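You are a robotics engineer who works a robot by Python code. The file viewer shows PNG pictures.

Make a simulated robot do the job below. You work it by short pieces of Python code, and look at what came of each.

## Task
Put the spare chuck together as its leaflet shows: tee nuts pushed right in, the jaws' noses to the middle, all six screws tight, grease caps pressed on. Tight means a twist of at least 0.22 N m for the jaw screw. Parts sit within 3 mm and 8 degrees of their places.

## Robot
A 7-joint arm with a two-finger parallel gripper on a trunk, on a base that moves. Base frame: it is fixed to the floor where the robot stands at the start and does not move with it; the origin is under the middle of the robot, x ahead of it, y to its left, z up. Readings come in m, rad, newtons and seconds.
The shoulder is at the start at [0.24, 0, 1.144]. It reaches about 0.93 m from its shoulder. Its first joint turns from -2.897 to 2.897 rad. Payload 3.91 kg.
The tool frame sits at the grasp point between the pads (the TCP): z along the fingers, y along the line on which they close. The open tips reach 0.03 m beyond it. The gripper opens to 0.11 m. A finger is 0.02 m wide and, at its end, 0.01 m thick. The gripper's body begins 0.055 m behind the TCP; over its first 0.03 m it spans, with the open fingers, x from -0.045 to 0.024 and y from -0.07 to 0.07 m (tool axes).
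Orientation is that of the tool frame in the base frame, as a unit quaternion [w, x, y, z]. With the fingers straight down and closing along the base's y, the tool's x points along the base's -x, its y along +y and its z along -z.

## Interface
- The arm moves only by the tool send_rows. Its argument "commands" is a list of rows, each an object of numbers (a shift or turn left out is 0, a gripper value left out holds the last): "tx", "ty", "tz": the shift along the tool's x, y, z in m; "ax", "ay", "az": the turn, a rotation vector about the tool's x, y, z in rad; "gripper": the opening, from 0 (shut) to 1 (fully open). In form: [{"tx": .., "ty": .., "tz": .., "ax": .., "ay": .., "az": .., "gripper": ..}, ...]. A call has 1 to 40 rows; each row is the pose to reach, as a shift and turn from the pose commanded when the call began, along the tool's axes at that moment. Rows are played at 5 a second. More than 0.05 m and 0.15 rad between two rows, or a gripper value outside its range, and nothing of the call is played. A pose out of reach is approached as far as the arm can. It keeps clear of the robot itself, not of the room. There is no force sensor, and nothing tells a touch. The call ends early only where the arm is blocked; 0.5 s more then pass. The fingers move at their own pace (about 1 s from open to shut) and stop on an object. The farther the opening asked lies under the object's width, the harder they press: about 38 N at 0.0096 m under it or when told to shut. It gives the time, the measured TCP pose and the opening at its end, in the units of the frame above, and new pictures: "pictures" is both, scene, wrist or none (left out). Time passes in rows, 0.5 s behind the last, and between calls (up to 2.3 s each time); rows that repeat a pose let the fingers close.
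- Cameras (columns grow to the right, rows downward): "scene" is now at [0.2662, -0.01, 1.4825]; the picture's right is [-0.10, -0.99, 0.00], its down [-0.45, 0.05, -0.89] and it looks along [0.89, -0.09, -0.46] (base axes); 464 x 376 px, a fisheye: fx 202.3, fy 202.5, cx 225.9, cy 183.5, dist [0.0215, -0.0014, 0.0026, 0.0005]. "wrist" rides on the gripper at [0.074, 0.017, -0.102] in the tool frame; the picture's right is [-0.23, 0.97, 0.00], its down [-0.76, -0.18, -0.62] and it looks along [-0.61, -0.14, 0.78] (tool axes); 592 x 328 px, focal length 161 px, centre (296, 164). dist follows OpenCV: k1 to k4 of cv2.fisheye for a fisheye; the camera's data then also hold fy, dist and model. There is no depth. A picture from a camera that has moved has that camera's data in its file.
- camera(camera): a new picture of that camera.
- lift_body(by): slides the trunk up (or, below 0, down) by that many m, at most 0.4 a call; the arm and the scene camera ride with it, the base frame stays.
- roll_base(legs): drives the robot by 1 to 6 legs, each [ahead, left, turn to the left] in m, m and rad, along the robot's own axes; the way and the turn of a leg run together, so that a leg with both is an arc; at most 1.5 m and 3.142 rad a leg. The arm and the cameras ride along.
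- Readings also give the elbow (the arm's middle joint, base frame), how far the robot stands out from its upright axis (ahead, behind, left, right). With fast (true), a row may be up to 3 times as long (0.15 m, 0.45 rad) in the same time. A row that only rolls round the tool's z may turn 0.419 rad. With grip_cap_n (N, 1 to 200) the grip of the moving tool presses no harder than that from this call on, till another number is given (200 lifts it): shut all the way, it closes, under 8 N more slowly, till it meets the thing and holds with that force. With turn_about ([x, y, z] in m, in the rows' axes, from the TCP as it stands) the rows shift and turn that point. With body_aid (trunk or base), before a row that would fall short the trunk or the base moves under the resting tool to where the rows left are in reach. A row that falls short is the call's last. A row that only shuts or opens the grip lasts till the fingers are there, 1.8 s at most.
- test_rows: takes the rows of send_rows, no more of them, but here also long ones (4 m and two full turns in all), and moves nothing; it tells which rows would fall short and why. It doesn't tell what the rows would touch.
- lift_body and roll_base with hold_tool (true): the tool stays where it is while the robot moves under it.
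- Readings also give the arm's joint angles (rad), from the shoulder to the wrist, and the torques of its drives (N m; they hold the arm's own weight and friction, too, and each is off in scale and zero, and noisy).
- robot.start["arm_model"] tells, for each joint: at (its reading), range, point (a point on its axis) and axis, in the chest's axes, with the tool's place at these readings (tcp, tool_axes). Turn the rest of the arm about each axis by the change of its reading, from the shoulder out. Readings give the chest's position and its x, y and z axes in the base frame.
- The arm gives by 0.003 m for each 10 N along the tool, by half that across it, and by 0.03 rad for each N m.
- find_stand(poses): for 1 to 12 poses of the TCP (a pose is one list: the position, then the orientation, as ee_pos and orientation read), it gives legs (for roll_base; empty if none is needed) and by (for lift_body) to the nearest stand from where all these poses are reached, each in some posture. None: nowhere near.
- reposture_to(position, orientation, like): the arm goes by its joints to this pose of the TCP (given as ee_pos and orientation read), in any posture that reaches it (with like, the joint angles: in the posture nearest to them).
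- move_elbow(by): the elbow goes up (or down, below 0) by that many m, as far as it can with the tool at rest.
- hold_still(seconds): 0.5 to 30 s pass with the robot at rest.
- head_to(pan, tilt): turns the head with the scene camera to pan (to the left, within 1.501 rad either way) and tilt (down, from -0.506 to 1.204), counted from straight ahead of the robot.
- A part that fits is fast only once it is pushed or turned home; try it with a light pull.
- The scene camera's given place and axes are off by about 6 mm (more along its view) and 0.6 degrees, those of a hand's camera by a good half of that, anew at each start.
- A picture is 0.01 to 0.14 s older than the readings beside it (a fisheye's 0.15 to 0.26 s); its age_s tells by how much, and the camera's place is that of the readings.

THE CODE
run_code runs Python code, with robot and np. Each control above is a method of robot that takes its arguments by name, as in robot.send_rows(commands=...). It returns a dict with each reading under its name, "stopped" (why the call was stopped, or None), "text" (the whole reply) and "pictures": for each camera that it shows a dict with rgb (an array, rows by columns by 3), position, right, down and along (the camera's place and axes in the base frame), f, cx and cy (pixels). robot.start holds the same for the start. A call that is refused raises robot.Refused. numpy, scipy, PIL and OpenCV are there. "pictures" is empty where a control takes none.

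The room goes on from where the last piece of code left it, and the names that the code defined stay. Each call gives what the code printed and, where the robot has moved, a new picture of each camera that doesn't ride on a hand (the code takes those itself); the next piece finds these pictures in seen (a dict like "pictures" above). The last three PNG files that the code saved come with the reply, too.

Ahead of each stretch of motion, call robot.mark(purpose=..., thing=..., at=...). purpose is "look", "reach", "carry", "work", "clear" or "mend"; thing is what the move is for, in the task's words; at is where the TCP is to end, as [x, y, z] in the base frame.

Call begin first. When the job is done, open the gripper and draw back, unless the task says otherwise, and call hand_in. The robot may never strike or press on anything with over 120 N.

Request:
begin()

```text
The code runs in /workdir/runs/start0.
time: 0.0
ee_pos: [0.4037, 0.2583, 1.1649]
orientation: [0.0, 0.0, 1.0, 0.0]
grip_width: 0.1097
joint angles: [0.391, 2.149, -1.08, 2.231, 2.309, -1.548, 1.981]
joint torques: [0.32, 6.68, 7.47, -4.65, 0.08, 0.02, -0.04]
elbow: [0.5253, -0.0831, 1.3537]
trunk travel left (down, up): [-0.659, 0.023]
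robot x, y, heading: [-0.0008, 0.0004, -0.001]
stands out: [0.6, 0.34, 0.34, 0.34]
chest position: [0.1408, 0.0008, 1.143]
chest axes: [[1.0, 0.0, 0.0], [0.0, 1.0, 0.0], [0.0, 0.0, 1.0]]
head pan, tilt: [-0.105, 0.473]
at 0 s; pictures: scene
```

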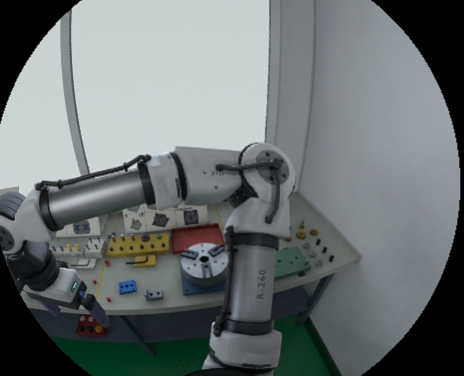

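```python
import json
s=robot.start
for k,v in s.items():
    if k!='pictures': print(k, v)
print(s['pictures'].keys())
from PIL import Image
def save(p,name,sc=1,box=None):
    im=Image.fromarray(p['rgb'])
    if box: im=im.crop(box)
    im=im.resize((int(im.width*sc),int(im.height*sc)),Image.LANCZOS if sc!=1 else 0)
    im.save(name)
r=robot.camera(camera='scene'); ps=r['pictures']['scene']
print({k:v for k,v in ps.items() if k!='rgb'})
save(ps,'s.png',4,(0,170,380,376))
r=robot.camera(camera='wrist'); pw=r['pictures']['wrist']
print({k:v for k,v in pw.items() if k!='rgb'})
save(pw,'w.png',2.5)
```

```text
stopped None
text time: 0.0
ee_pos: [0.4037, 0.2583, 1.1649]
orientation: [0.0, 0.0, 1.0, 0.0]
grip_width: 0.1097
joint angles: [0.391, 2.149, -1.08, 2.231, 2.309, -1.548, 1.981]
joint torques: [0.32, 6.68, 7.47, -4.65, 0.08, 0.02, -0.04]
elbow: [0.5253, -0.0831, 1.3537]
trunk travel left (down, up): [-0.659, 0.023]
robot x, y, heading: [-0.0008, 0.0004, -0.001]
stands out: [0.6, 0.34, 0.34, 0.34]
chest position: [0.1408, 0.0008, 1.143]
chest axes: [[1.0, 0.0, 0.0], [0.0, 1.0, 0.0], [0.0, 0.0, 1.0]]
head pan, tilt: [-0.105, 0.473]
time 0.0
ee_pos [0.4037, 0.2583, 1.1649]
orientation [0.0, 0.0, 1.0, 0.0]
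grip_width 0.1097
joint angles [0.391, 2.149, -1.08, 2.231, 2.309, -1.548, 1.981]
joint torques [0.32, 6.68, 7.47, -4.65, 0.08, 0.02, -0.04]
elbow [0.5253, -0.0831, 1.3537]
trunk travel left (down, up) [-0.659, 0.023]
robot x, y, heading [-0.0008, 0.0004, -0.001]
stands out [0.6, 0.34, 0.34, 0.34]
chest position [0.1408, 0.0008, 1.143]
chest axes [[1.0, 0.0, 0.0], [0.0, 1.0, 0.0], [0.0, 0.0, 1.0]]
head pan, tilt [-0.105, 0.473]
arm_model {'at': [0.39043, 2.14833, -1.08053, 2.23105, 2.30977, -1.54741, 1.98025], 'range': [[-2.86234, 2.86234], [-1.15192, 2.16421], [-2.56563, 2.56563], [0.03491, 2.56563], [-2.86234, 2.86234], [-2.00713, 2.00713], [-3.00197, 3.00197]], 'point': [[0.1, 0.0, 0.1], [0.1, 0.0, 0.0], [0.1837, -0.0344, 0.059], [0.3824, -0.0825, 0.2105], [0.3602, 0.034, 0.2315], [0.2628, 0.2585, 0.2258], [0.2628, 0.2585, 0.1558]], 'axis': [[0.0, 0.0, -1.0], [-0.3805, -0.9248, 0.0], [0.7748, -0.3188, 0.546], [-0.6246, -0.2522, 0.7391], [-0.3979, 0.9171, -0.0233], [0.9174, 0.398, -0.0002], [-0.0002, 0.0, -1.0]], 'slides': [False, False, False, False, False, False, False], 'tcp': [0.2628, 0.2585, 0.0208], 'tool_axes': [[-1.0, 0.0002, 0.0002], [0.0002, 1.0, 0.0], [-0.0002, 0.0, -1.0]]}
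dict_keys(['scene', 'wrist'])
{'position': array([ 0.2662, -0.01  ,  1.4825]), 'right': array([-0.1039, -0.9946,  0.    ]), 'down': array([-0.4535,  0.0474, -0.89  ]), 'along': array([ 0.8852, -0.0924, -0.456 ]), 'f': 202.3, 'cx': 225.9, 'cy': 183.5, 'fy': 202.5, 'dist': array([ 0.0215, -0.0014,  0.0026,  0.0005]), 'model': 'fisheye', 'age_s': 0.196}
{'position': array([0.3285, 0.276 , 1.2667]), 'right': array([ 2.272e-01,  9.738e-01, -4.000e-04]), 'down': array([ 0.7614, -0.1774,  0.6235]), 'along': array([ 0.6072, -0.1419, -0.7818]), 'f': 160.6, 'cx': 296.0, 'cy': 164.0, 'age_s': 0.039}
at 0 s; pictures: s.png, w.png
```

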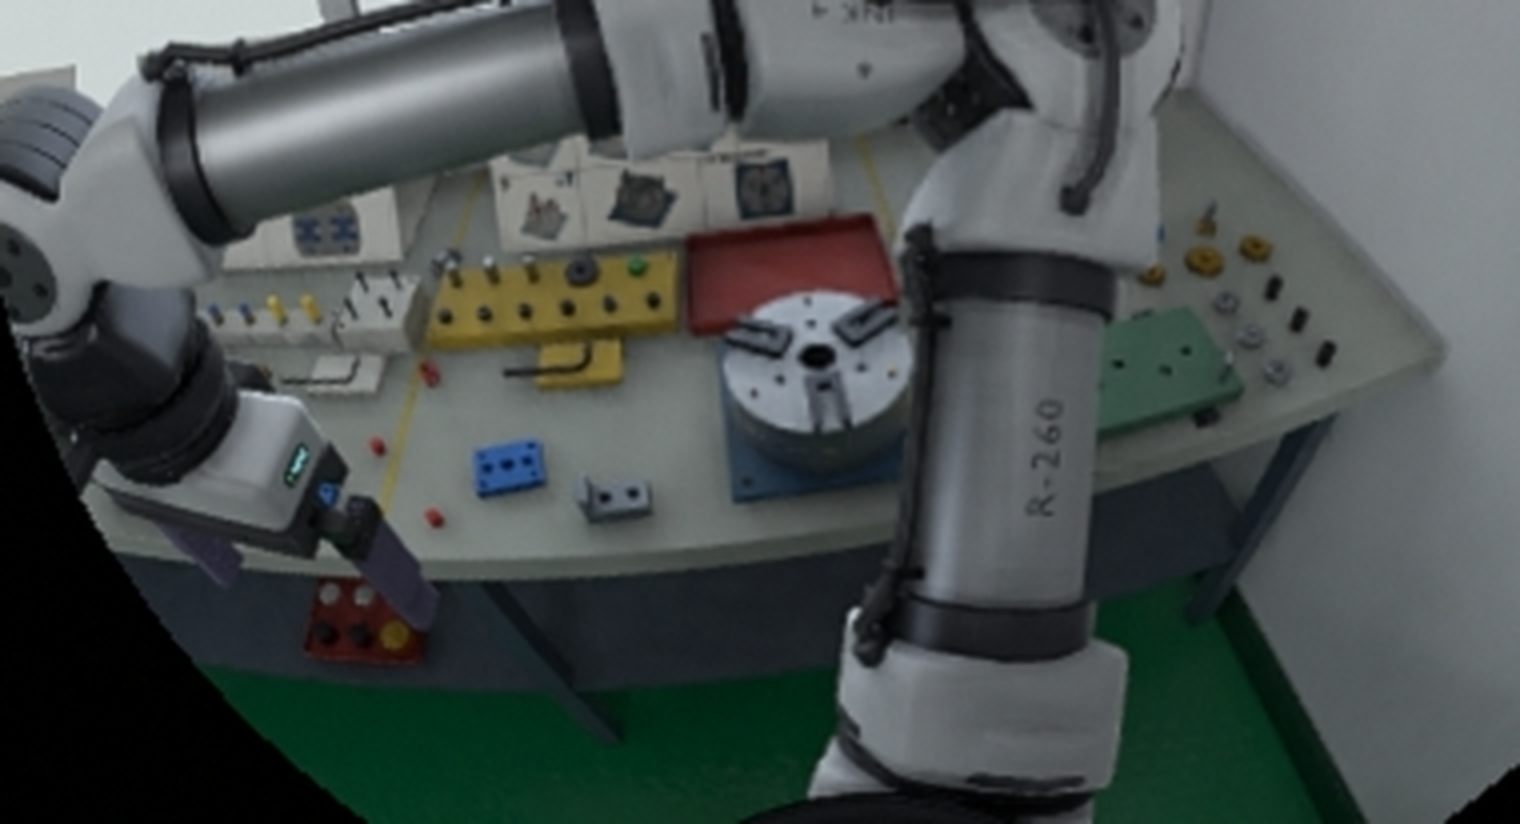

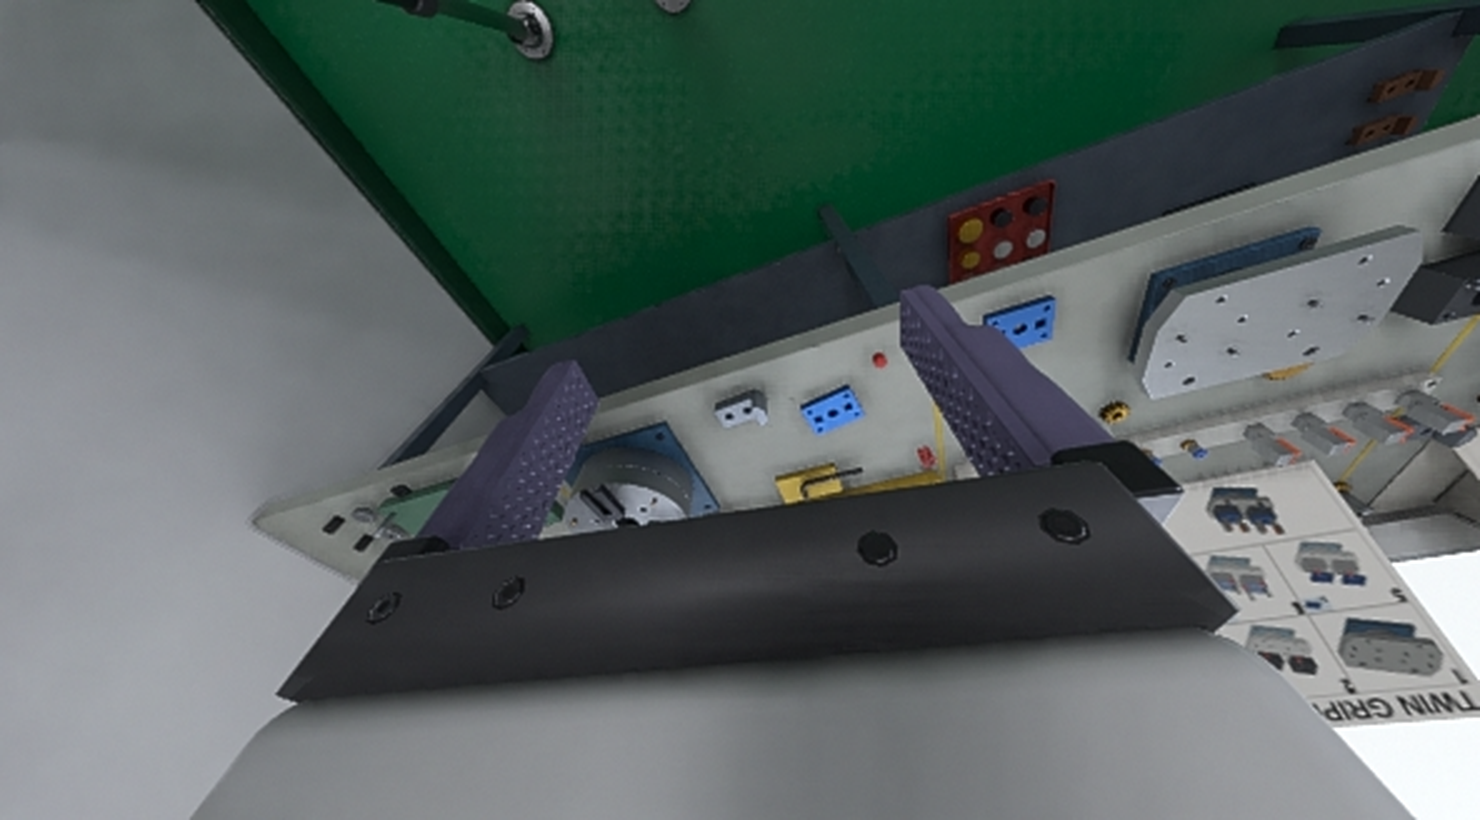

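```python
import cv2
from scipy.spatial.transform import Rotation as Rot
np.set_printoptions(precision=4,suppress=True)
def ray(p,u,v):
    if p.get('model')=='fisheye':
        K=np.array([[p['f'],0,p['cx']],[0,p['fy'],p['cy']],[0,0,1]])
        x,y=cv2.fisheye.undistortPoints(np.array([[[u,v]]],float),K,np.array(p['dist']))[0,0]
    else:
        x,y=(u-p['cx'])/p['f'],(v-p['cy'])/p['f']
    d=x*np.array(p['right'])+y*np.array(p['down'])+np.array(p['along'])
    return np.array(p['position']),d/np.linalg.norm(d)
def proj(p,X):
    X=np.atleast_2d(X)-p['position']
    c=np.stack([X@p['right'],X@p['down'],X@p['along']],1)
    if p.get('model')=='fisheye':
        r=np.hypot(c[:,0],c[:,1]); th=np.arctan2(r,c[:,2]); k=p['dist']
        td=th*(1+k[0]*th**2+k[1]*th**4+k[2]*th**6+k[3]*th**8)
        return np.stack([p['cx']+p['f']*td*c[:,0]/r,p['cy']+p['fy']*td*c[:,1]/r],1)
    return np.stack([p['cx']+p['f']*c[:,0]/c[:,2],p['cy']+p['f']*c[:,1]/c[:,2]],1)
def onz(p,u,v,z):
    o,d=ray(p,u,v); return o+d*(z-o[2])/d[2]
def tri(obs):
    A=np.zeros((3,3));b=np.zeros(3)
    rs=[ray(*o) for o in obs]
    for o,d in rs:
        M=np.eye(3)-np.outer(d,d);A+=M;b+=M@o
    X=np.linalg.solve(A,b)
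    return X,[float(np.linalg.norm(np.cross(X-o,d))) for o,d in rs]
ps0,pw0=ps,pw
def S(u,v): return (ps0,u/4-.5,170+v/4-.5)
def W(u,v): return (pw0,u/2.5-.5,v/2.5-.5)
for n,a,b in [('blue',(508,464),(832,411)),('red',(435,518),(879,360)),('plate corner',(747,483),(660,436)),('key tip',(505,373),(861,470)),('corner',(1447,352),(250,520)),('jaw',(632,493),(731,414))]:
    print(n,tri([S(*a),W(*b)]))
```

```text
blue (array([0.6957, 0.321 , 0.8409]), [0.007105578450871159, 0.007105578450871143])
red (array([0.6333, 0.387 , 0.8311]), [0.00638131383180455, 0.006381313831804491])
plate corner (array([0.6674, 0.0849, 0.8615]), [0.005795384022391162, 0.005795384022391323])
key tip (array([0.8113, 0.3525, 0.8478]), [0.0041564868134192036, 0.004156486813419242])
corner (array([ 0.6972, -0.6614,  0.8535]), [0.005785604587877904, 0.005785604587877724])
jaw (array([0.6582, 0.1879, 0.8562]), [0.007573807046186404, 0.007573807046186336])
at 0 s; pictures: none, as the robot has not moved
```

```python
for n,a in [('leafL',(505,250)),('leafR',(833,213)),('rackFL',(425,350)),('rackFR',(678,328)),('trayFL',(692,333)),('trayBR',(872,222)),('edge',(600,560)),('edge2',(850,535)),('red',(435,518)),('red2',(378,446)),('red3',(429,374)),('keyblock',(580,385)),('plateFL',(735,500)),('green',(1240,395))]:
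    print(n,onz(*S(*a),0.845))
print('chuck',onz(*S(817,356),0.93))
am=robot.start['arm_model']
Q0=np.array(am['at']);PT=np.array(am['point']);AX=np.array(am['axis']);AX/=np.linalg.norm(AX,axis=1)[:,None];RNG=np.array(am['range'])
def fk(q,chest=np.array([0.1408,0.0008,1.143]),full=False):
    R=np.eye(3);t=np.zeros(3);pts=[];axs=[]
    for i in range(7):
        pts.append(R@PT[i]+t+chest);axs.append(R@AX[i])
        Ri=Rot.from_rotvec(AX[i]*(q[i]-Q0[i])).as_matrix()
        t=R@(PT[i]-Ri@PT[i])+t;R=R@Ri
    p=R@np.array(am['tcp'])+t+chest;Rt=R@np.array(am['tool_axes']).T
    return (p,Rt,np.array(pts),np.array(axs)) if full else (p,Rt)
print(fk(robot.start['joint angles'],full=True))
print(fk(np.zeros(7),full=True))
save(ps0,'s.png',8,(90,190,240,310))
```

```text
leafL [1.0237 0.4183 0.845 ]
leafR [ 1.08   -0.0025  0.845 ]
rackFL [0.8468 0.4668 0.845 ]
rackFR [0.8873 0.1731 0.845 ]
trayFL [0.8793 0.1567 0.845 ]
trayBR [ 1.0573 -0.0505  0.845 ]
edge [0.6026 0.2146 0.845 ]
edge2 [ 0.6253 -0.0002  0.845 ]
red [0.6324 0.3822 0.845 ]
red2 [0.7088 0.4742 0.845 ]
red3 [0.8115 0.4486 0.845 ]
keyblock [0.805  0.2686 0.845 ]
plateFL [0.6667 0.0994 0.845 ]
green [ 0.7209 -0.3977  0.845 ]
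chuck [0.7629 0.0178 0.93  ]
(array([0.4039, 0.2592, 1.164 ]), array([[-1.    ,  0.0012,  0.0015],
       [ 0.0012,  1.    , -0.    ],
       [-0.0015, -0.    , -1.    ]]), array([[ 0.2408,  0.0008,  1.243 ],
       [ 0.2408,  0.0008,  1.143 ],
       [ 0.3244, -0.0336,  1.2021],
       [ 0.523 , -0.0818,  1.3537],
       [ 0.5008,  0.0347,  1.3747],
       [ 0.4035,  0.2592,  1.369 ],
       [ 0.4036,  0.2592,  1.299 ]]), array([[ 0.    ,  0.    , -1.    ],
       [-0.381 , -0.9246,  0.    ],
       [ 0.7743, -0.3191,  0.5465],
       [-0.6253, -0.2521,  0.7386],
       [-0.3976,  0.9173, -0.0234],
       [ 0.9175,  0.3977,  0.0014],
       [ 0.0015, -0.    , -1.    ]]))
(array([0.241 , 0.0008, 0.218 ]), array([[-1.    , -0.    ,  0.0001],
       [-0.    ,  1.    , -0.0001],
       [-0.0001, -0.0001, -1.    ]]), array([[0.2408, 0.0008, 1.243 ],
       [0.2408, 0.0008, 1.143 ],
       [0.2408, 0.0008, 1.035 ],
       [0.2761, 0.0008, 0.783 ],
       [0.2409, 0.0008, 0.6678],
       [0.241 , 0.0008, 0.423 ],
       [0.241 , 0.0008, 0.353 ]]), array([[ 0.    ,  0.    , -1.    ],
       [ 0.0001, -1.    ,  0.    ],
       [ 0.    , -0.    , -1.    ],
       [ 0.0001, -1.    ,  0.    ],
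       [ 0.0001, -0.    , -1.    ],
       [ 0.0001, -1.    ,  0.    ],
       [ 0.0001, -0.0001, -1.    ]]))
at 0 s; pictures: s.png
```

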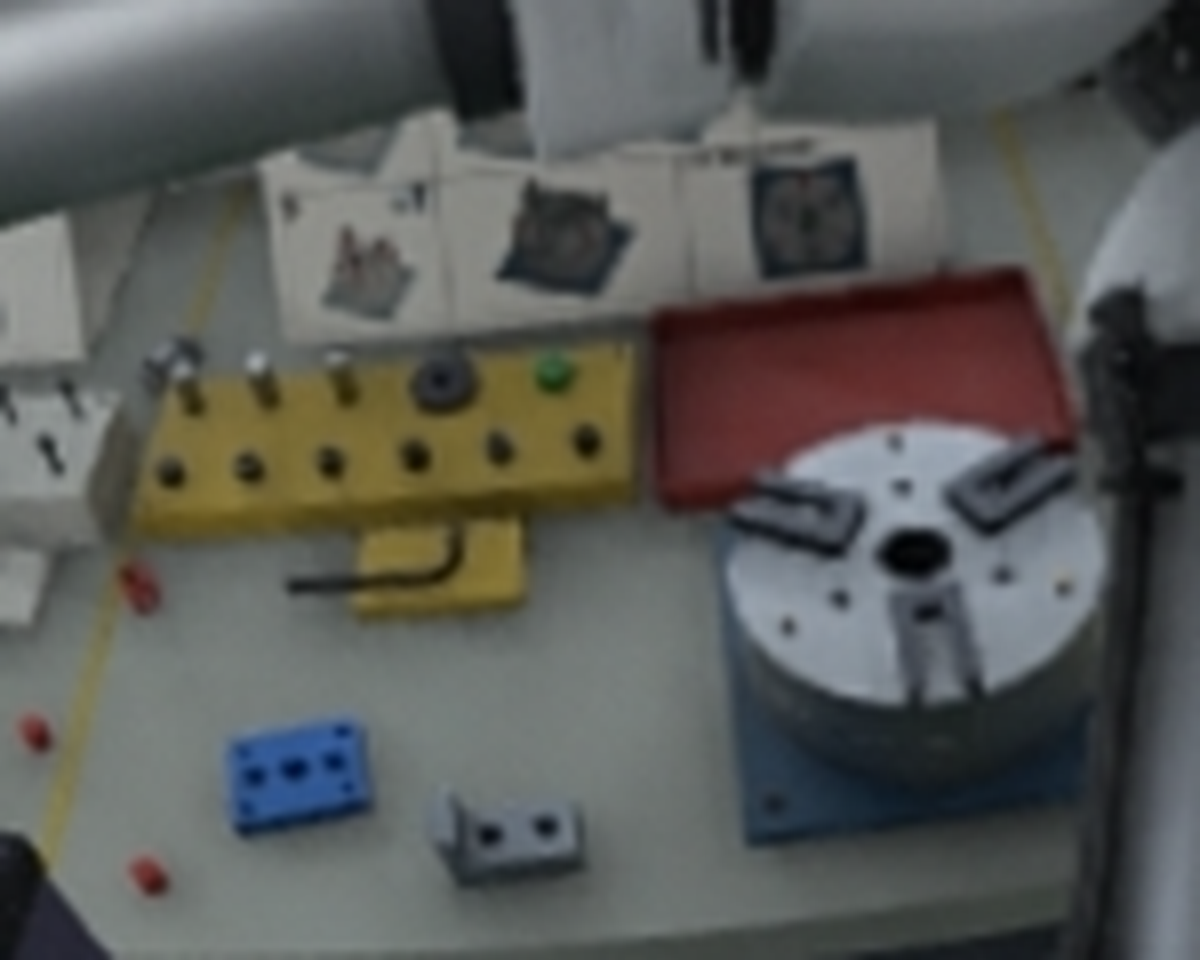

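```python
from scipy.spatial.transform import Slerp
def q2R(q): return Rot.from_quat([q[1],q[2],q[3],q[0]]).as_matrix()
def R2q(R):
    q=Rot.from_matrix(R).as_quat(); return [float(q[3]),float(q[0]),float(q[1]),float(q[2])]
def Rz(a): return Rot.from_rotvec([0,0,a]).as_matrix()
def Ry(a): return Rot.from_rotvec([0,a,0]).as_matrix()
def Rx(a): return Rot.from_rotvec([a,0,0]).as_matrix()
RD=np.diag([-1.,1,-1])
D=np.deg2rad
def ori(yaw,pitch=0,roll=0):
    "degrees; yaw about base z; pitch>0 tips the fingers forward"
    return Rz(D(yaw))@Ry(-D(pitch))@Rx(D(roll))@RD
class St: pass
st=St(); st.p=np.array(robot.start['ee_pos']); st.R=q2R(robot.start['orientation']); st.g=1.0; st.r=robot.start
def sync(r=None):
    r=r or st.r; st.r=r
    st.p=np.array(r['ee_pos']); st.R=q2R(r['orientation'])
def torows(poses):
    rows=[]
    for p,R,g in poses:
        t=st.R.T@(p-st.p); a=Rot.from_matrix(st.R.T@R).as_rotvec()
        d=dict(tx=float(t[0]),ty=float(t[1]),tz=float(t[2]),ax=float(a[0]),ay=float(a[1]),az=float(a[2]))
        if g is not None: d['gripper']=float(np.clip(g,0,1))
        rows.append(d)
    return rows
def brief(r):
    R=q2R(r['orientation'])
    print('t %.1f'%r['time'],'pos',np.array(r['ee_pos']),'err mm',np.round((np.array(r['ee_pos'])-st.p)*1e3,1),'rot err deg',np.round(np.rad2deg(Rot.from_matrix(R@st.R.T).as_rotvec()),2),'grip',r['grip_width'],'stopped',r['stopped'])
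    print('   q',r['joint angles'],'tau',r['joint torques'],'elbow',r['elbow'])
def play(poses,pictures=None,quiet=False,**kw):
    assert len(poses)<=40,len(poses)
    if pictures: kw['pictures']=pictures
    r=robot.send_rows(commands=torows(poses),**kw)
    st.r=r; st.p=np.array(poses[-1][0]); st.R=poses[-1][1]
    for p_ in poses:
        if p_[2] is not None: st.g=p_[2]
    if not quiet or r['stopped']: brief(r)
    if r['stopped']: print(r['text']); sync(r)
    return r
def path(wps,v=0.04,w=0.12,blend=0.03,ease=True):
    """wps: list of (p,R,g[,v]); rounded corners; v, w per row"""
    P=[st.p];Rs=[st.R];G=[st.g];V=[]
    for wp in wps:
        P.append(np.array(wp[0],float));Rs.append(Rs[-1] if wp[1] is None else wp[1]);G.append(G[-1] if len(wp)<3 or wp[2] is None else wp[2]);V.append(wp[3] if len(wp)>3 else v)
    n=len(V)
    L=[np.linalg.norm(P[i+1]-P[i]) for i in range(n)]
    A=[Rot.from_matrix(Rs[i].T@Rs[i+1]).magnitude() for i in range(n)]
    T=[max(L[i]/V[i],A[i]/w,1e-3) for i in range(n)]
    K=np.concatenate([[0],np.cumsum(T)])
    sl=Slerp(K,Rot.from_matrix(np.array(Rs)))
    def pos(t): return np.array([np.interp(t,K,[p[j] for p in P]) for j in range(3)])
    def at(t):
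        p=pos(t)
        for i in range(1,n):
            ta=T[i-1]*min(.5,blend/max(L[i-1],1e-6));tb=T[i]*min(.5,blend/max(L[i],1e-6))
            if blend>0 and K[i]-ta<t<K[i]+tb:
                s=(t-K[i]+ta)/(2*ta) if t<K[i] else .5+(t-K[i])/(2*tb)
                p=(1-s)**2*pos(K[i]-ta)+2*s*(1-s)*P[i]+s*s*pos(K[i]+tb)
        return p,sl(min(t,K[-1])).as_matrix(),float(np.interp(t,K,G))
    tot=K[-1]
    if ease and tot>2:
        N=int(np.ceil(tot+1.2)); wts=np.ones(N); wts[0]=.5; wts[-1]=.3
    else:
        N=max(1,int(np.ceil(tot-1e-6))); wts=np.ones(N)
    ts=np.cumsum(wts)/wts.sum()*tot
    return [at(t) for t in ts]
def go(wps,pictures=None,v=0.04,w=0.12,blend=0.03,ease=True,extra=None,quiet=False,**kw):
    ps_=path(wps,v,w,blend,ease)+(extra or [])
    while len(ps_)>40:
        r=play(ps_[:40],quiet=quiet,**kw); ps_=ps_[40:]
        if r['stopped']: return r
    return play(ps_,pictures,quiet=quiet,**kw)
def test(wps,**kw):
    ps_=path(wps,**kw)
    if len(ps_)>40: ps_=[ps_[int(i)] for i in np.linspace(0,len(ps_)-1,40)]
    r=robot.test_rows(commands=torows(ps_)); print(r['text']); return r
def mark(purpose,thing,at): robot.mark(purpose=purpose,thing=thing,at=[float(x) for x in at])
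def savew(p,name,sc=2.5,box=None,rot=True):
    im=Image.fromarray(p['rgb'])
    if box: im=im.crop(box)
    im=im.resize((int(im.width*sc),int(im.height*sc)),Image.BICUBIC)
    if rot: im=im.rotate(180)
    im.save(name)
tgt=[((0.84,0.20,1.11),ori(6,45),1.0)]
test(tgt)
```

```text
every row is in reach
at 0 s; pictures: scene
```

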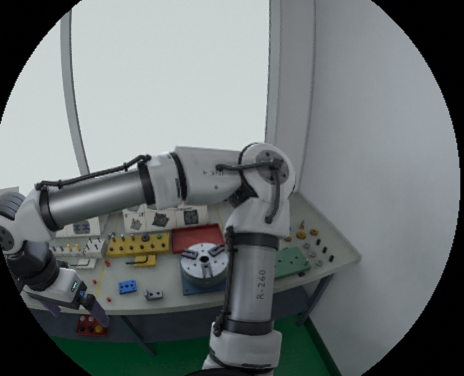

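```python
mark('look','leaflet',tgt[0][0])
r=go(tgt,pictures='both')
pw1=r['pictures']['wrist'];ps1=r['pictures']['scene']
savew(pw1,'w.png',3); save(ps1,'s.png',3)
```

```text
t 3.1 pos [0.8379 0.1999 1.1104] err mm [-2.1 -0.1  0.4] rot err deg [-0.14  0.03  0.02] grip 0.1097 stopped None
   q [0.536, 1.789, -1.457, 1.798, 1.075, -1.342, 1.243] tau [1.07, 11.64, 11.6, -1.64, -0.72, 0.49, -0.01] elbow [0.5581, -0.1505, 1.2248]
at 3 s; pictures: scene, w.png, s.png
```

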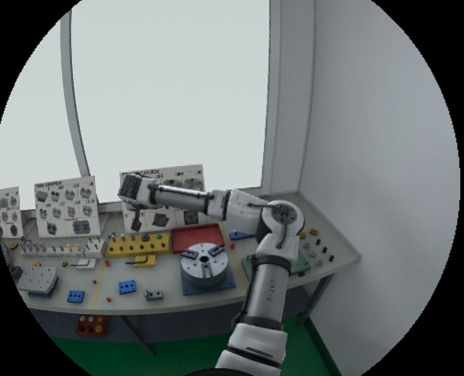

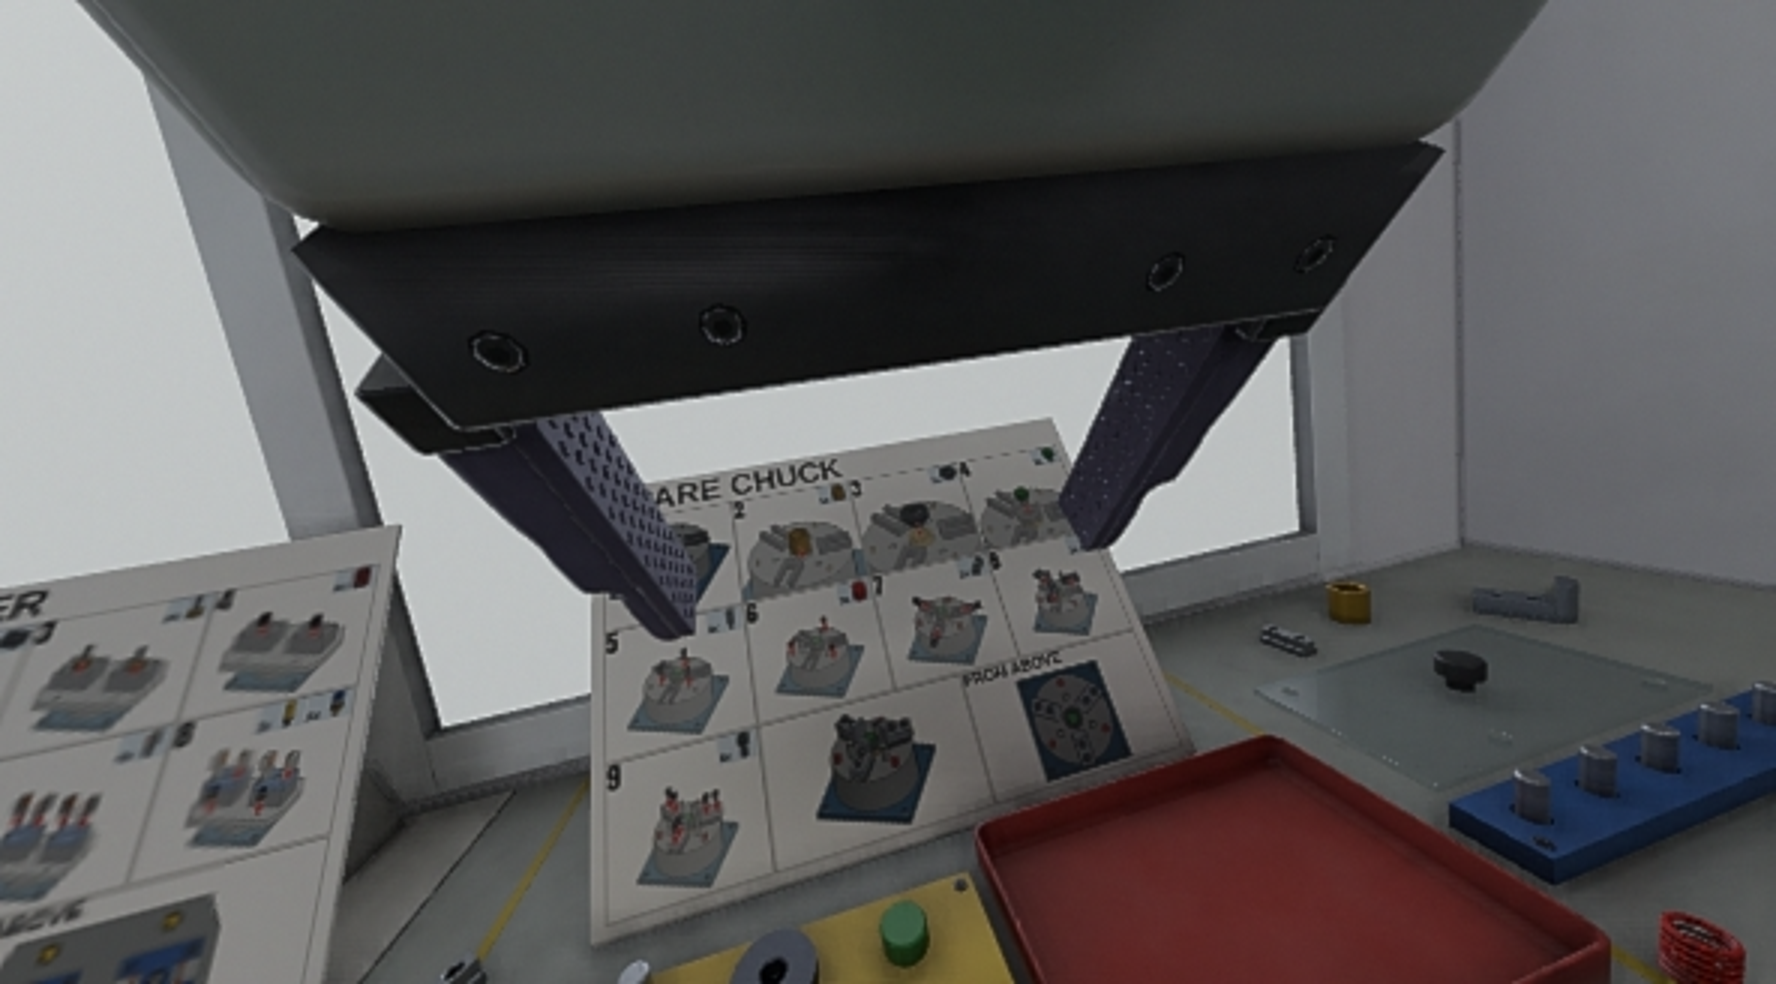

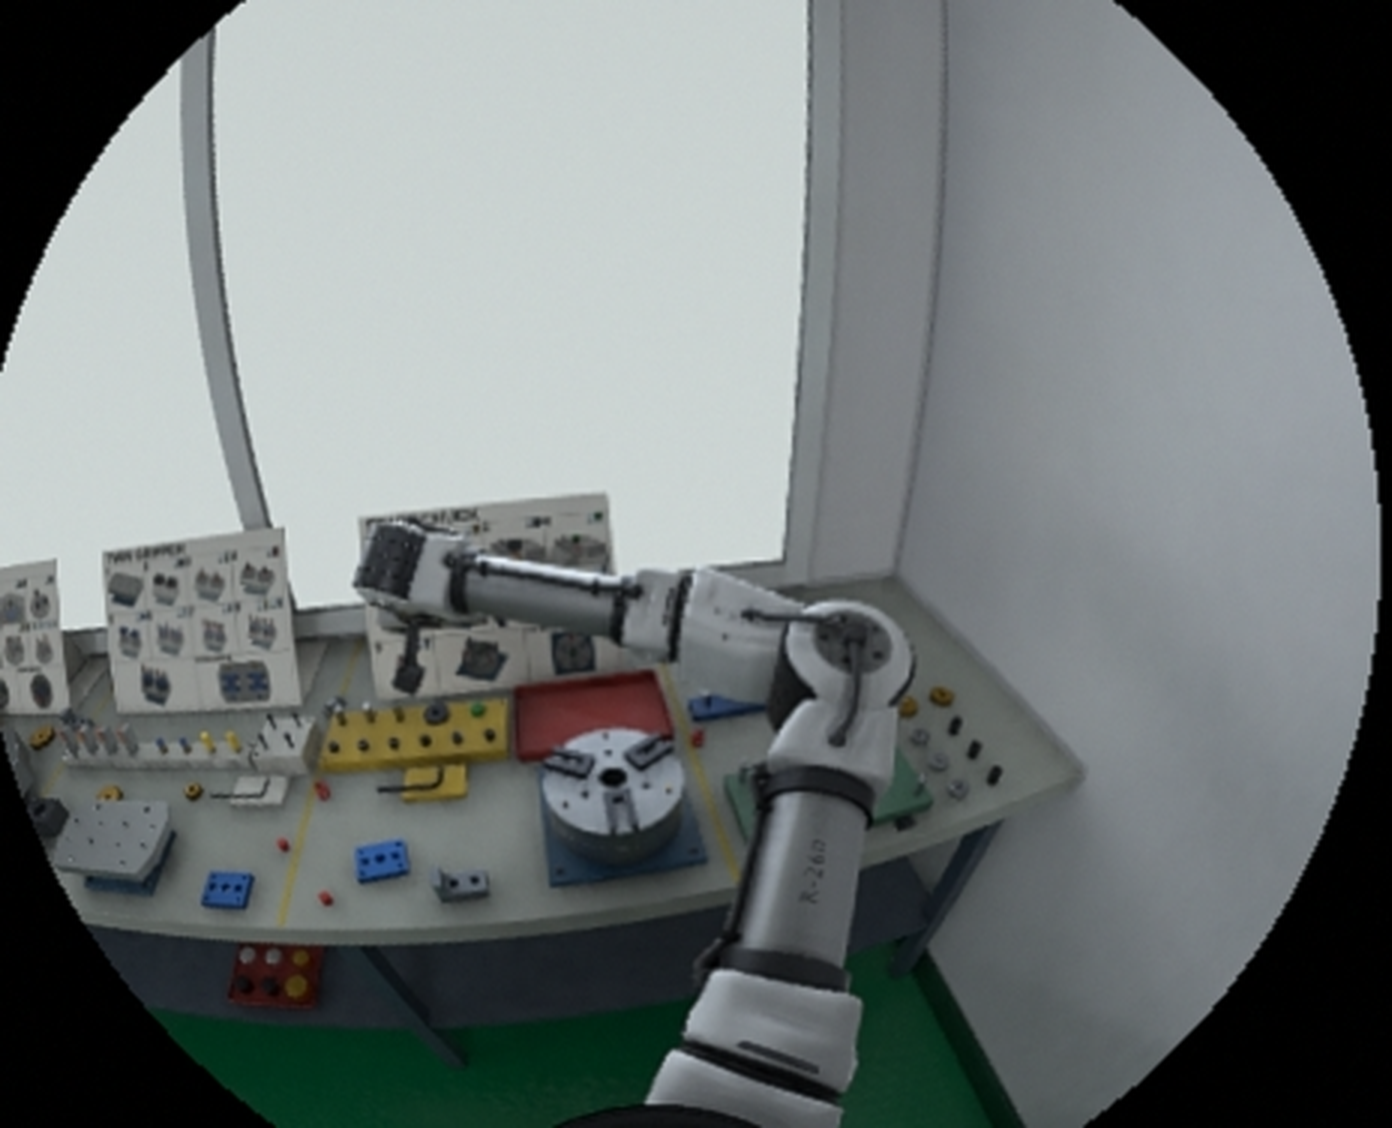

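```python
def Wr(p,u,v,sc=3,box=(0,0,592,328)):
    "pixel of a rotated, scaled crop -> observation"
    return (p,box[2]-u/sc-.5,box[3]-v/sc-.5)
def Sr(p,u,v,sc=3,box=(0,0)): return (p,box[0]+u/sc-.5,box[1]+v/sc-.5)
TR=tri([Wr(pw1,1050,418),Sr(ps1,607,492)]);BL=tri([Wr(pw1,592,945),Sr(ps1,377,699)])
print(TR,BL)
print('green',tri([Wr(pw1,904,920),Sr(ps1,478,708)]))
print('tray BR',tri([Wr(pw1,1270,737),Sr(ps1,655,671)]))
print('tray BL',tri([Wr(pw1,978,830),Sr(ps1,514,686)]))
print('BR',onz(*Wr(pw1,1195,752),0.85),'BL',onz(*Wr(pw1,592,945),0.85))
for n,a in [('bush',(1349,615)),('teenut',(1288,645)),('jaw',(1525,612)),('redspring',(1700,960))]: print(n,onz(*Wr(pw1,*a),0.85))
def rect(p,O,ex,ey,w,h,ppm,interp=cv2.INTER_CUBIC):
    "picture of the plane O + a*ex + b*ey, a in 0..w to the right, b in 0..h downward"
    a,b=np.meshgrid((np.arange(int(w*ppm))+.5)/ppm,(np.arange(int(h*ppm))+.5)/ppm)
    X=np.array(O)+a.reshape(-1,1)*np.array(ex)+b.reshape(-1,1)*np.array(ey)
    uv=proj(p,X).astype(np.float32)
    if p.get('model')!='fisheye': uv[((X-p['position'])@p['along'])<=0.005]=-10
    return cv2.remap(p['rgb'],uv[:,0].reshape(a.shape),uv[:,1].reshape(a.shape),interp)
def avg(cam,n=6):
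    ps_=[robot.camera(camera=cam)['pictures'][cam] for i in range(n)]
    p=dict(ps_[-1]); p['rgb']=np.round(np.mean([q['rgb'].astype(float) for q in ps_],0)).astype(np.uint8); return p
def gain(im,g=None,gam=1.0):
    im=im.astype(float); g=g or 250/np.percentile(im,99.5)
    return (np.clip(im*g/255,0,1)**gam*255).astype(np.uint8)
```

```text
(array([1.2013, 0.0104, 1.116 ]), [0.0025337968974863284, 0.002533796897486468]) (array([0.8828, 0.3401, 0.9571]), [0.004069902314713856, 0.004069902314714031])
green (array([0.9244, 0.2178, 0.899 ]), [0.007338666243095135, 0.007338666243095172])
tray BR (array([ 1.0224, -0.0504,  0.8756]), [0.006817900063609354, 0.006817900063609121])
tray BL (array([0.9823, 0.1704, 0.888 ]), [0.009024370941671066, 0.009024370941671196])
BR [ 1.0414 -0.0092  0.85  ] BL [0.9821 0.4161 0.85  ]
bush [ 1.1903 -0.2922  0.85  ]
teenut [ 1.1562 -0.1904  0.85  ]
jaw [ 1.138  -0.4215  0.85  ]
redspring [ 0.8746 -0.1153  0.85  ]
at 3 s; pictures: none, as the robot has not moved
```

```python
pw1a=avg('wrist',8); ps1a=avg('scene',8)
BL=onz(*Wr(pw1,592,945),0.85);BR=onz(*Wr(pw1,1195,752),0.85)
ex=(BR-BL)/np.linalg.norm(BR-BL); print(ex,np.linalg.norm(BR-BL))
o,d=ray(*Wr(pw1,1050,418)); t=((BR-o)@ex)/(d@ex); TRr=o+t*d; print(TRr,TR)
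up=TR[0]-BR; up-=ex*(up@ex); H=np.linalg.norm(up); up/=H; print(up,H)
LF=dict(O=BL+up*H,ex=ex,ey=-up,w=np.linalg.norm(BR-BL),h=H,n=np.cross(ex,up))
print(LF)
Image.fromarray(gain(rect(pw1a,LF['O']-ex*.01+up*.01,ex,-up,.46,.33,3400),1.7)).save('l.png')
save(dict(rgb=gain(ps1a['rgb'],1.2)),'s.png',7,(0,160,200,340))
```

```text
[ 0.138  -0.9904  0.    ] 0.4294441369141167
[1.1929 0.0119 1.1144] (array([1.2013, 0.0104, 1.116 ]), [0.0025337968974863284, 0.002533796897486468])
[0.513  0.0715 0.8554] 0.311009242786627
{'O': array([1.1417, 0.4383, 1.116 ]), 'ex': array([ 0.138 , -0.9904,  0.    ]), 'ey': array([-0.513 , -0.0715, -0.8554]), 'w': np.float64(0.4294441369141167), 'h': np.float64(0.311009242786627), 'n': array([-0.8472, -0.1181,  0.5179])}
at 3 s; pictures: l.png, s.png
```

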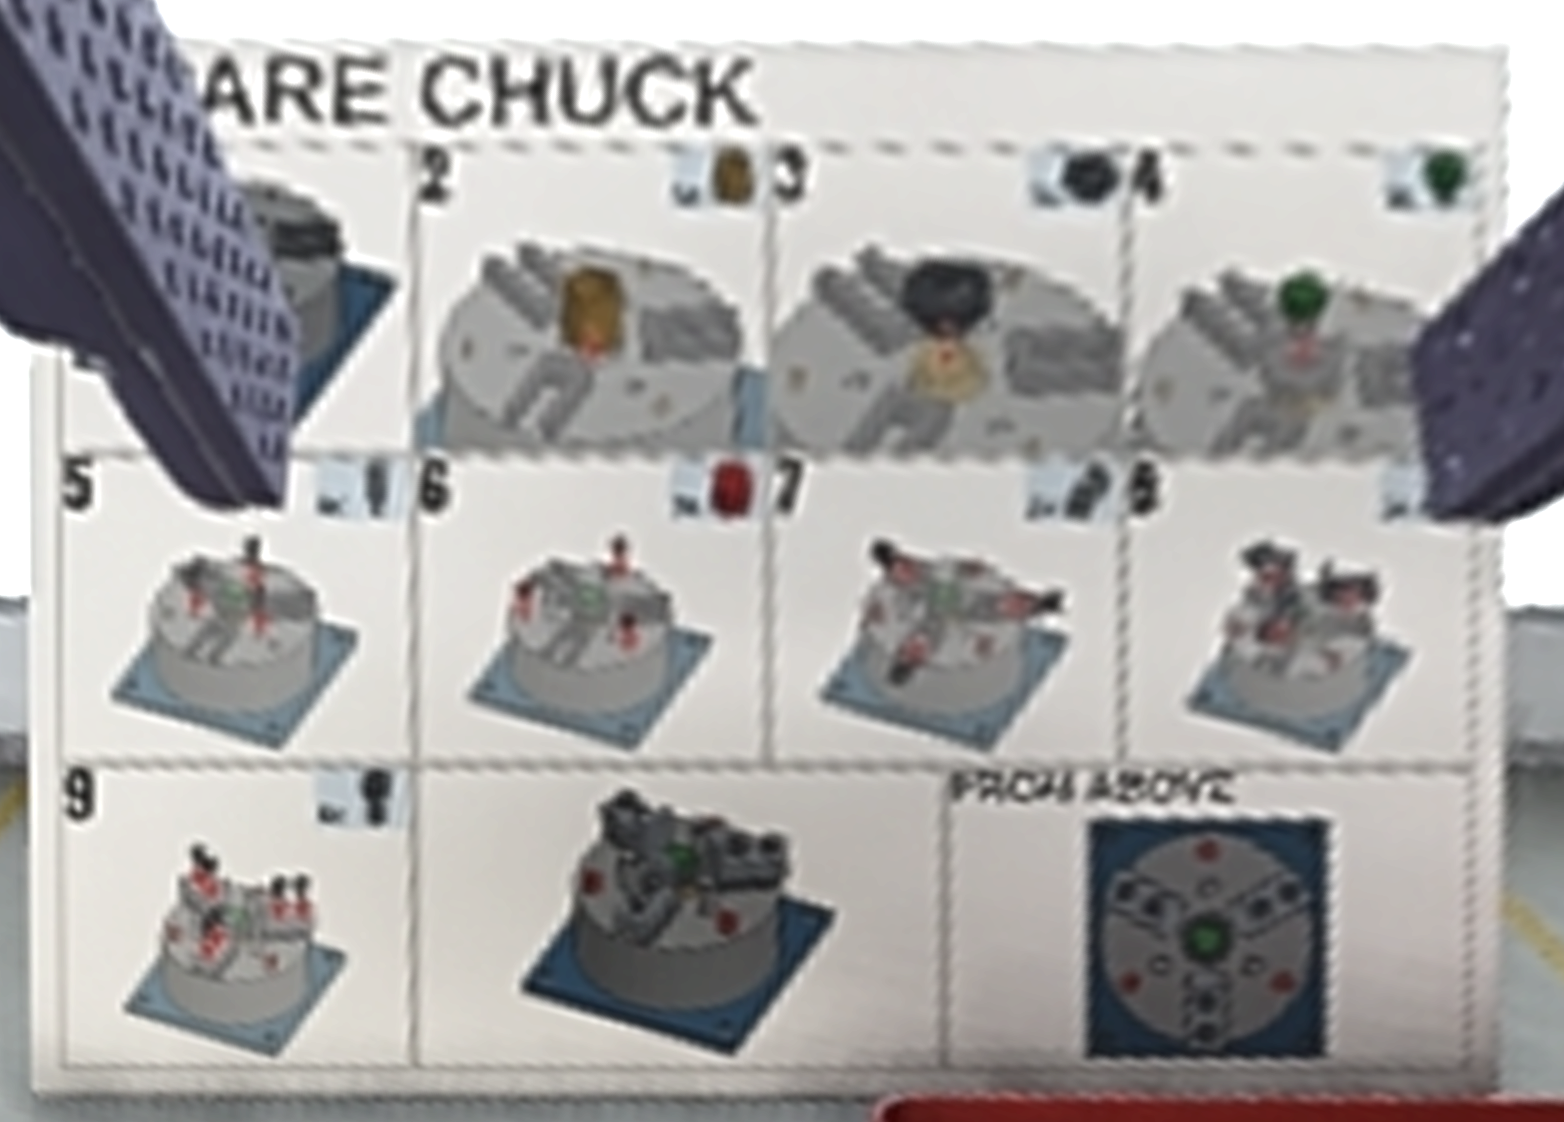

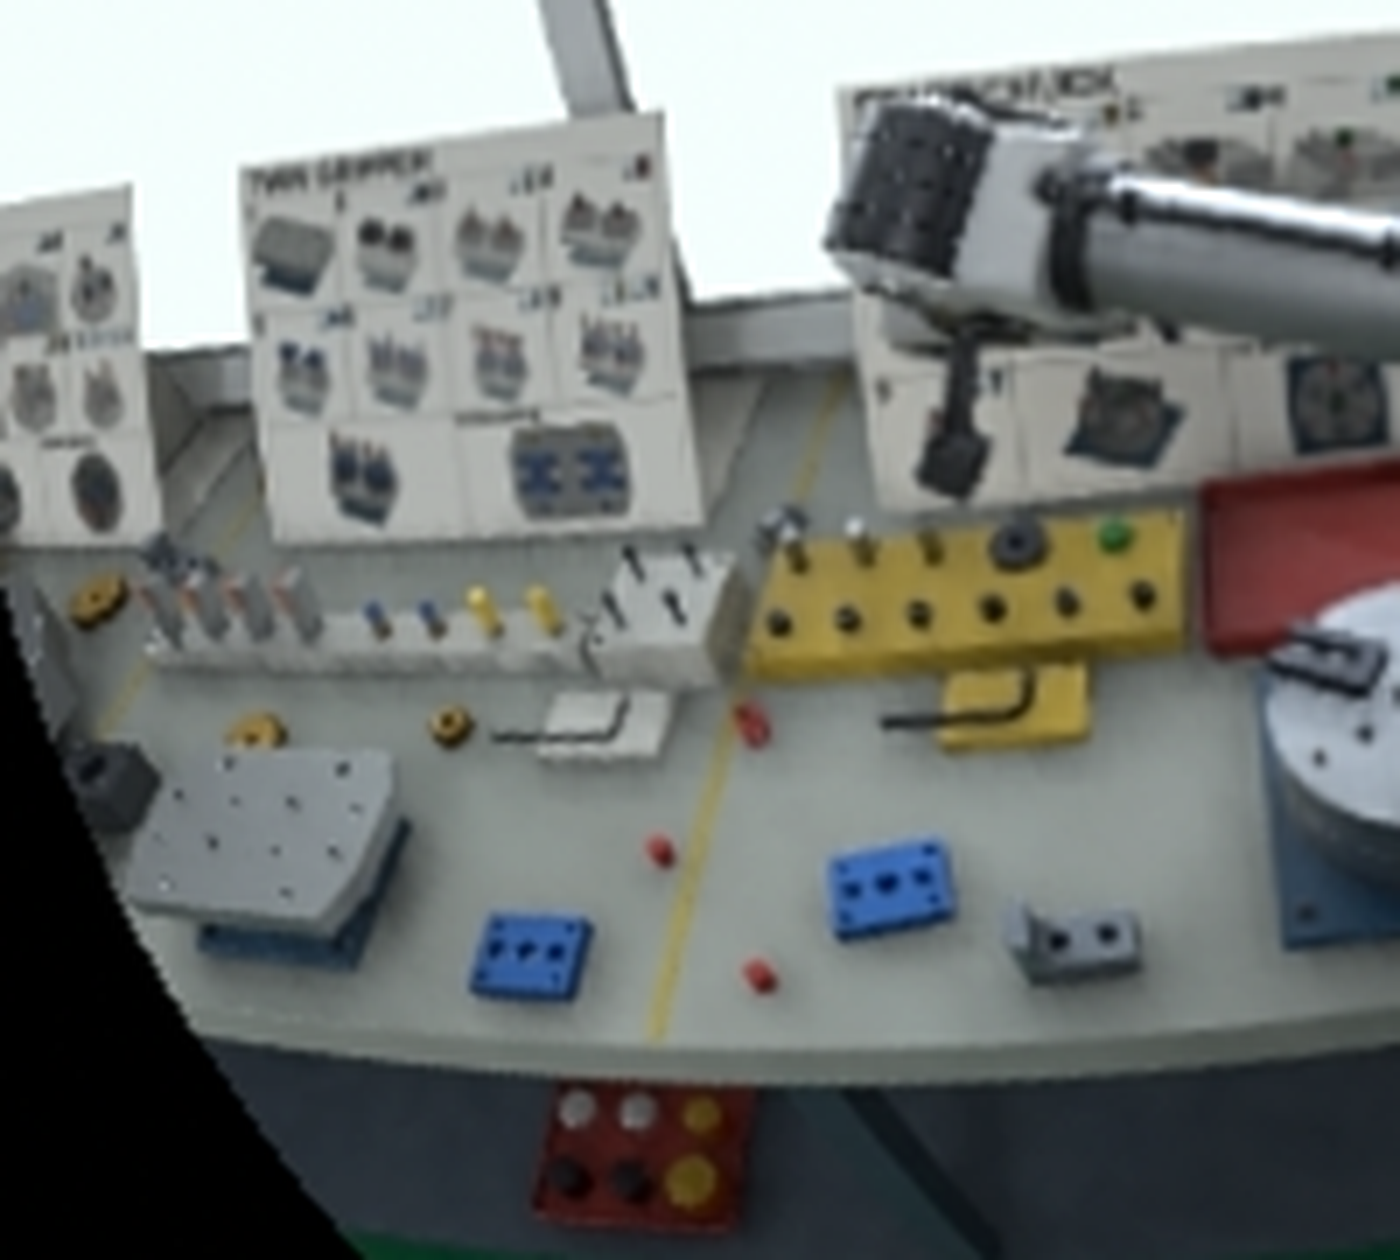

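```python
CAM=np.array([0.074,0.017,-0.102])
R=ori(8,48)
c=LF['O']+LF['ex']*0.215+LF['ey']*0.20+LF['n']*0.205
p=c-R@CAM
for nm,loc in [('tipL',(0,.065,.03)),('tipR',(0,-.065,.03)),('cam',CAM+[.03,0,.03])]:
    X=p+R@np.array(loc); print(nm,X,(X-LF['O'])@LF['n'])
print(p)
tgt=[(p,R,1.0)]
t=test(tgt)
```

```text
tipL [1.0346 0.255  1.0178] 0.06151290695333502
tipR [1.0526 0.1262 1.0178] 0.06138602041703816
cam [0.8973 0.1872 1.0088] 0.181157134951607
[1.0215 0.1875 1.0379]
every row is in reach
at 3 s; pictures: scene
```

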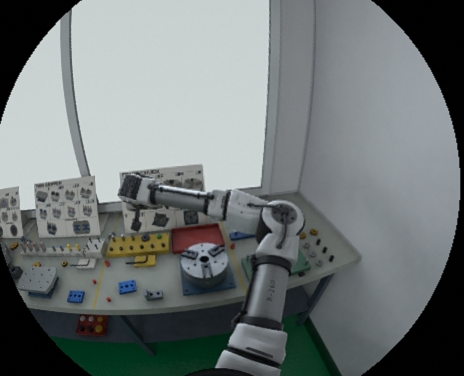

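```python
mark('look','leaflet',p)
r=go(tgt,v=0.035)
pw2=avg('wrist',8); ps2=avg('scene',6)
Image.fromarray(gain(rect(pw2,LF['O']-ex*.01+up*.01,ex,-up,.46,.33,4000),1.7)).save('l.png')
save(dict(rgb=gain(ps2['rgb'],1.2)),'s.png',7,(170,160,380,320))
savew(dict(rgb=gain(pw2['rgb'],1.4)),'w.png',3)
```

```text
t 5.0 pos [1.019  0.1875 1.0387] err mm [-2.5 -0.   0.8] rot err deg [-0.16  0.1  -0.04] grip 0.1097 stopped None
   q [0.288, 1.59, -1.543, 1.096, 0.984, -0.981, 0.845] tau [1.21, 15.73, 10.01, -0.15, -0.51, 0.96, -0.02] elbow [0.5953, -0.0693, 1.1625]
at 5 s; pictures: scene, l.png, s.png, w.png
```

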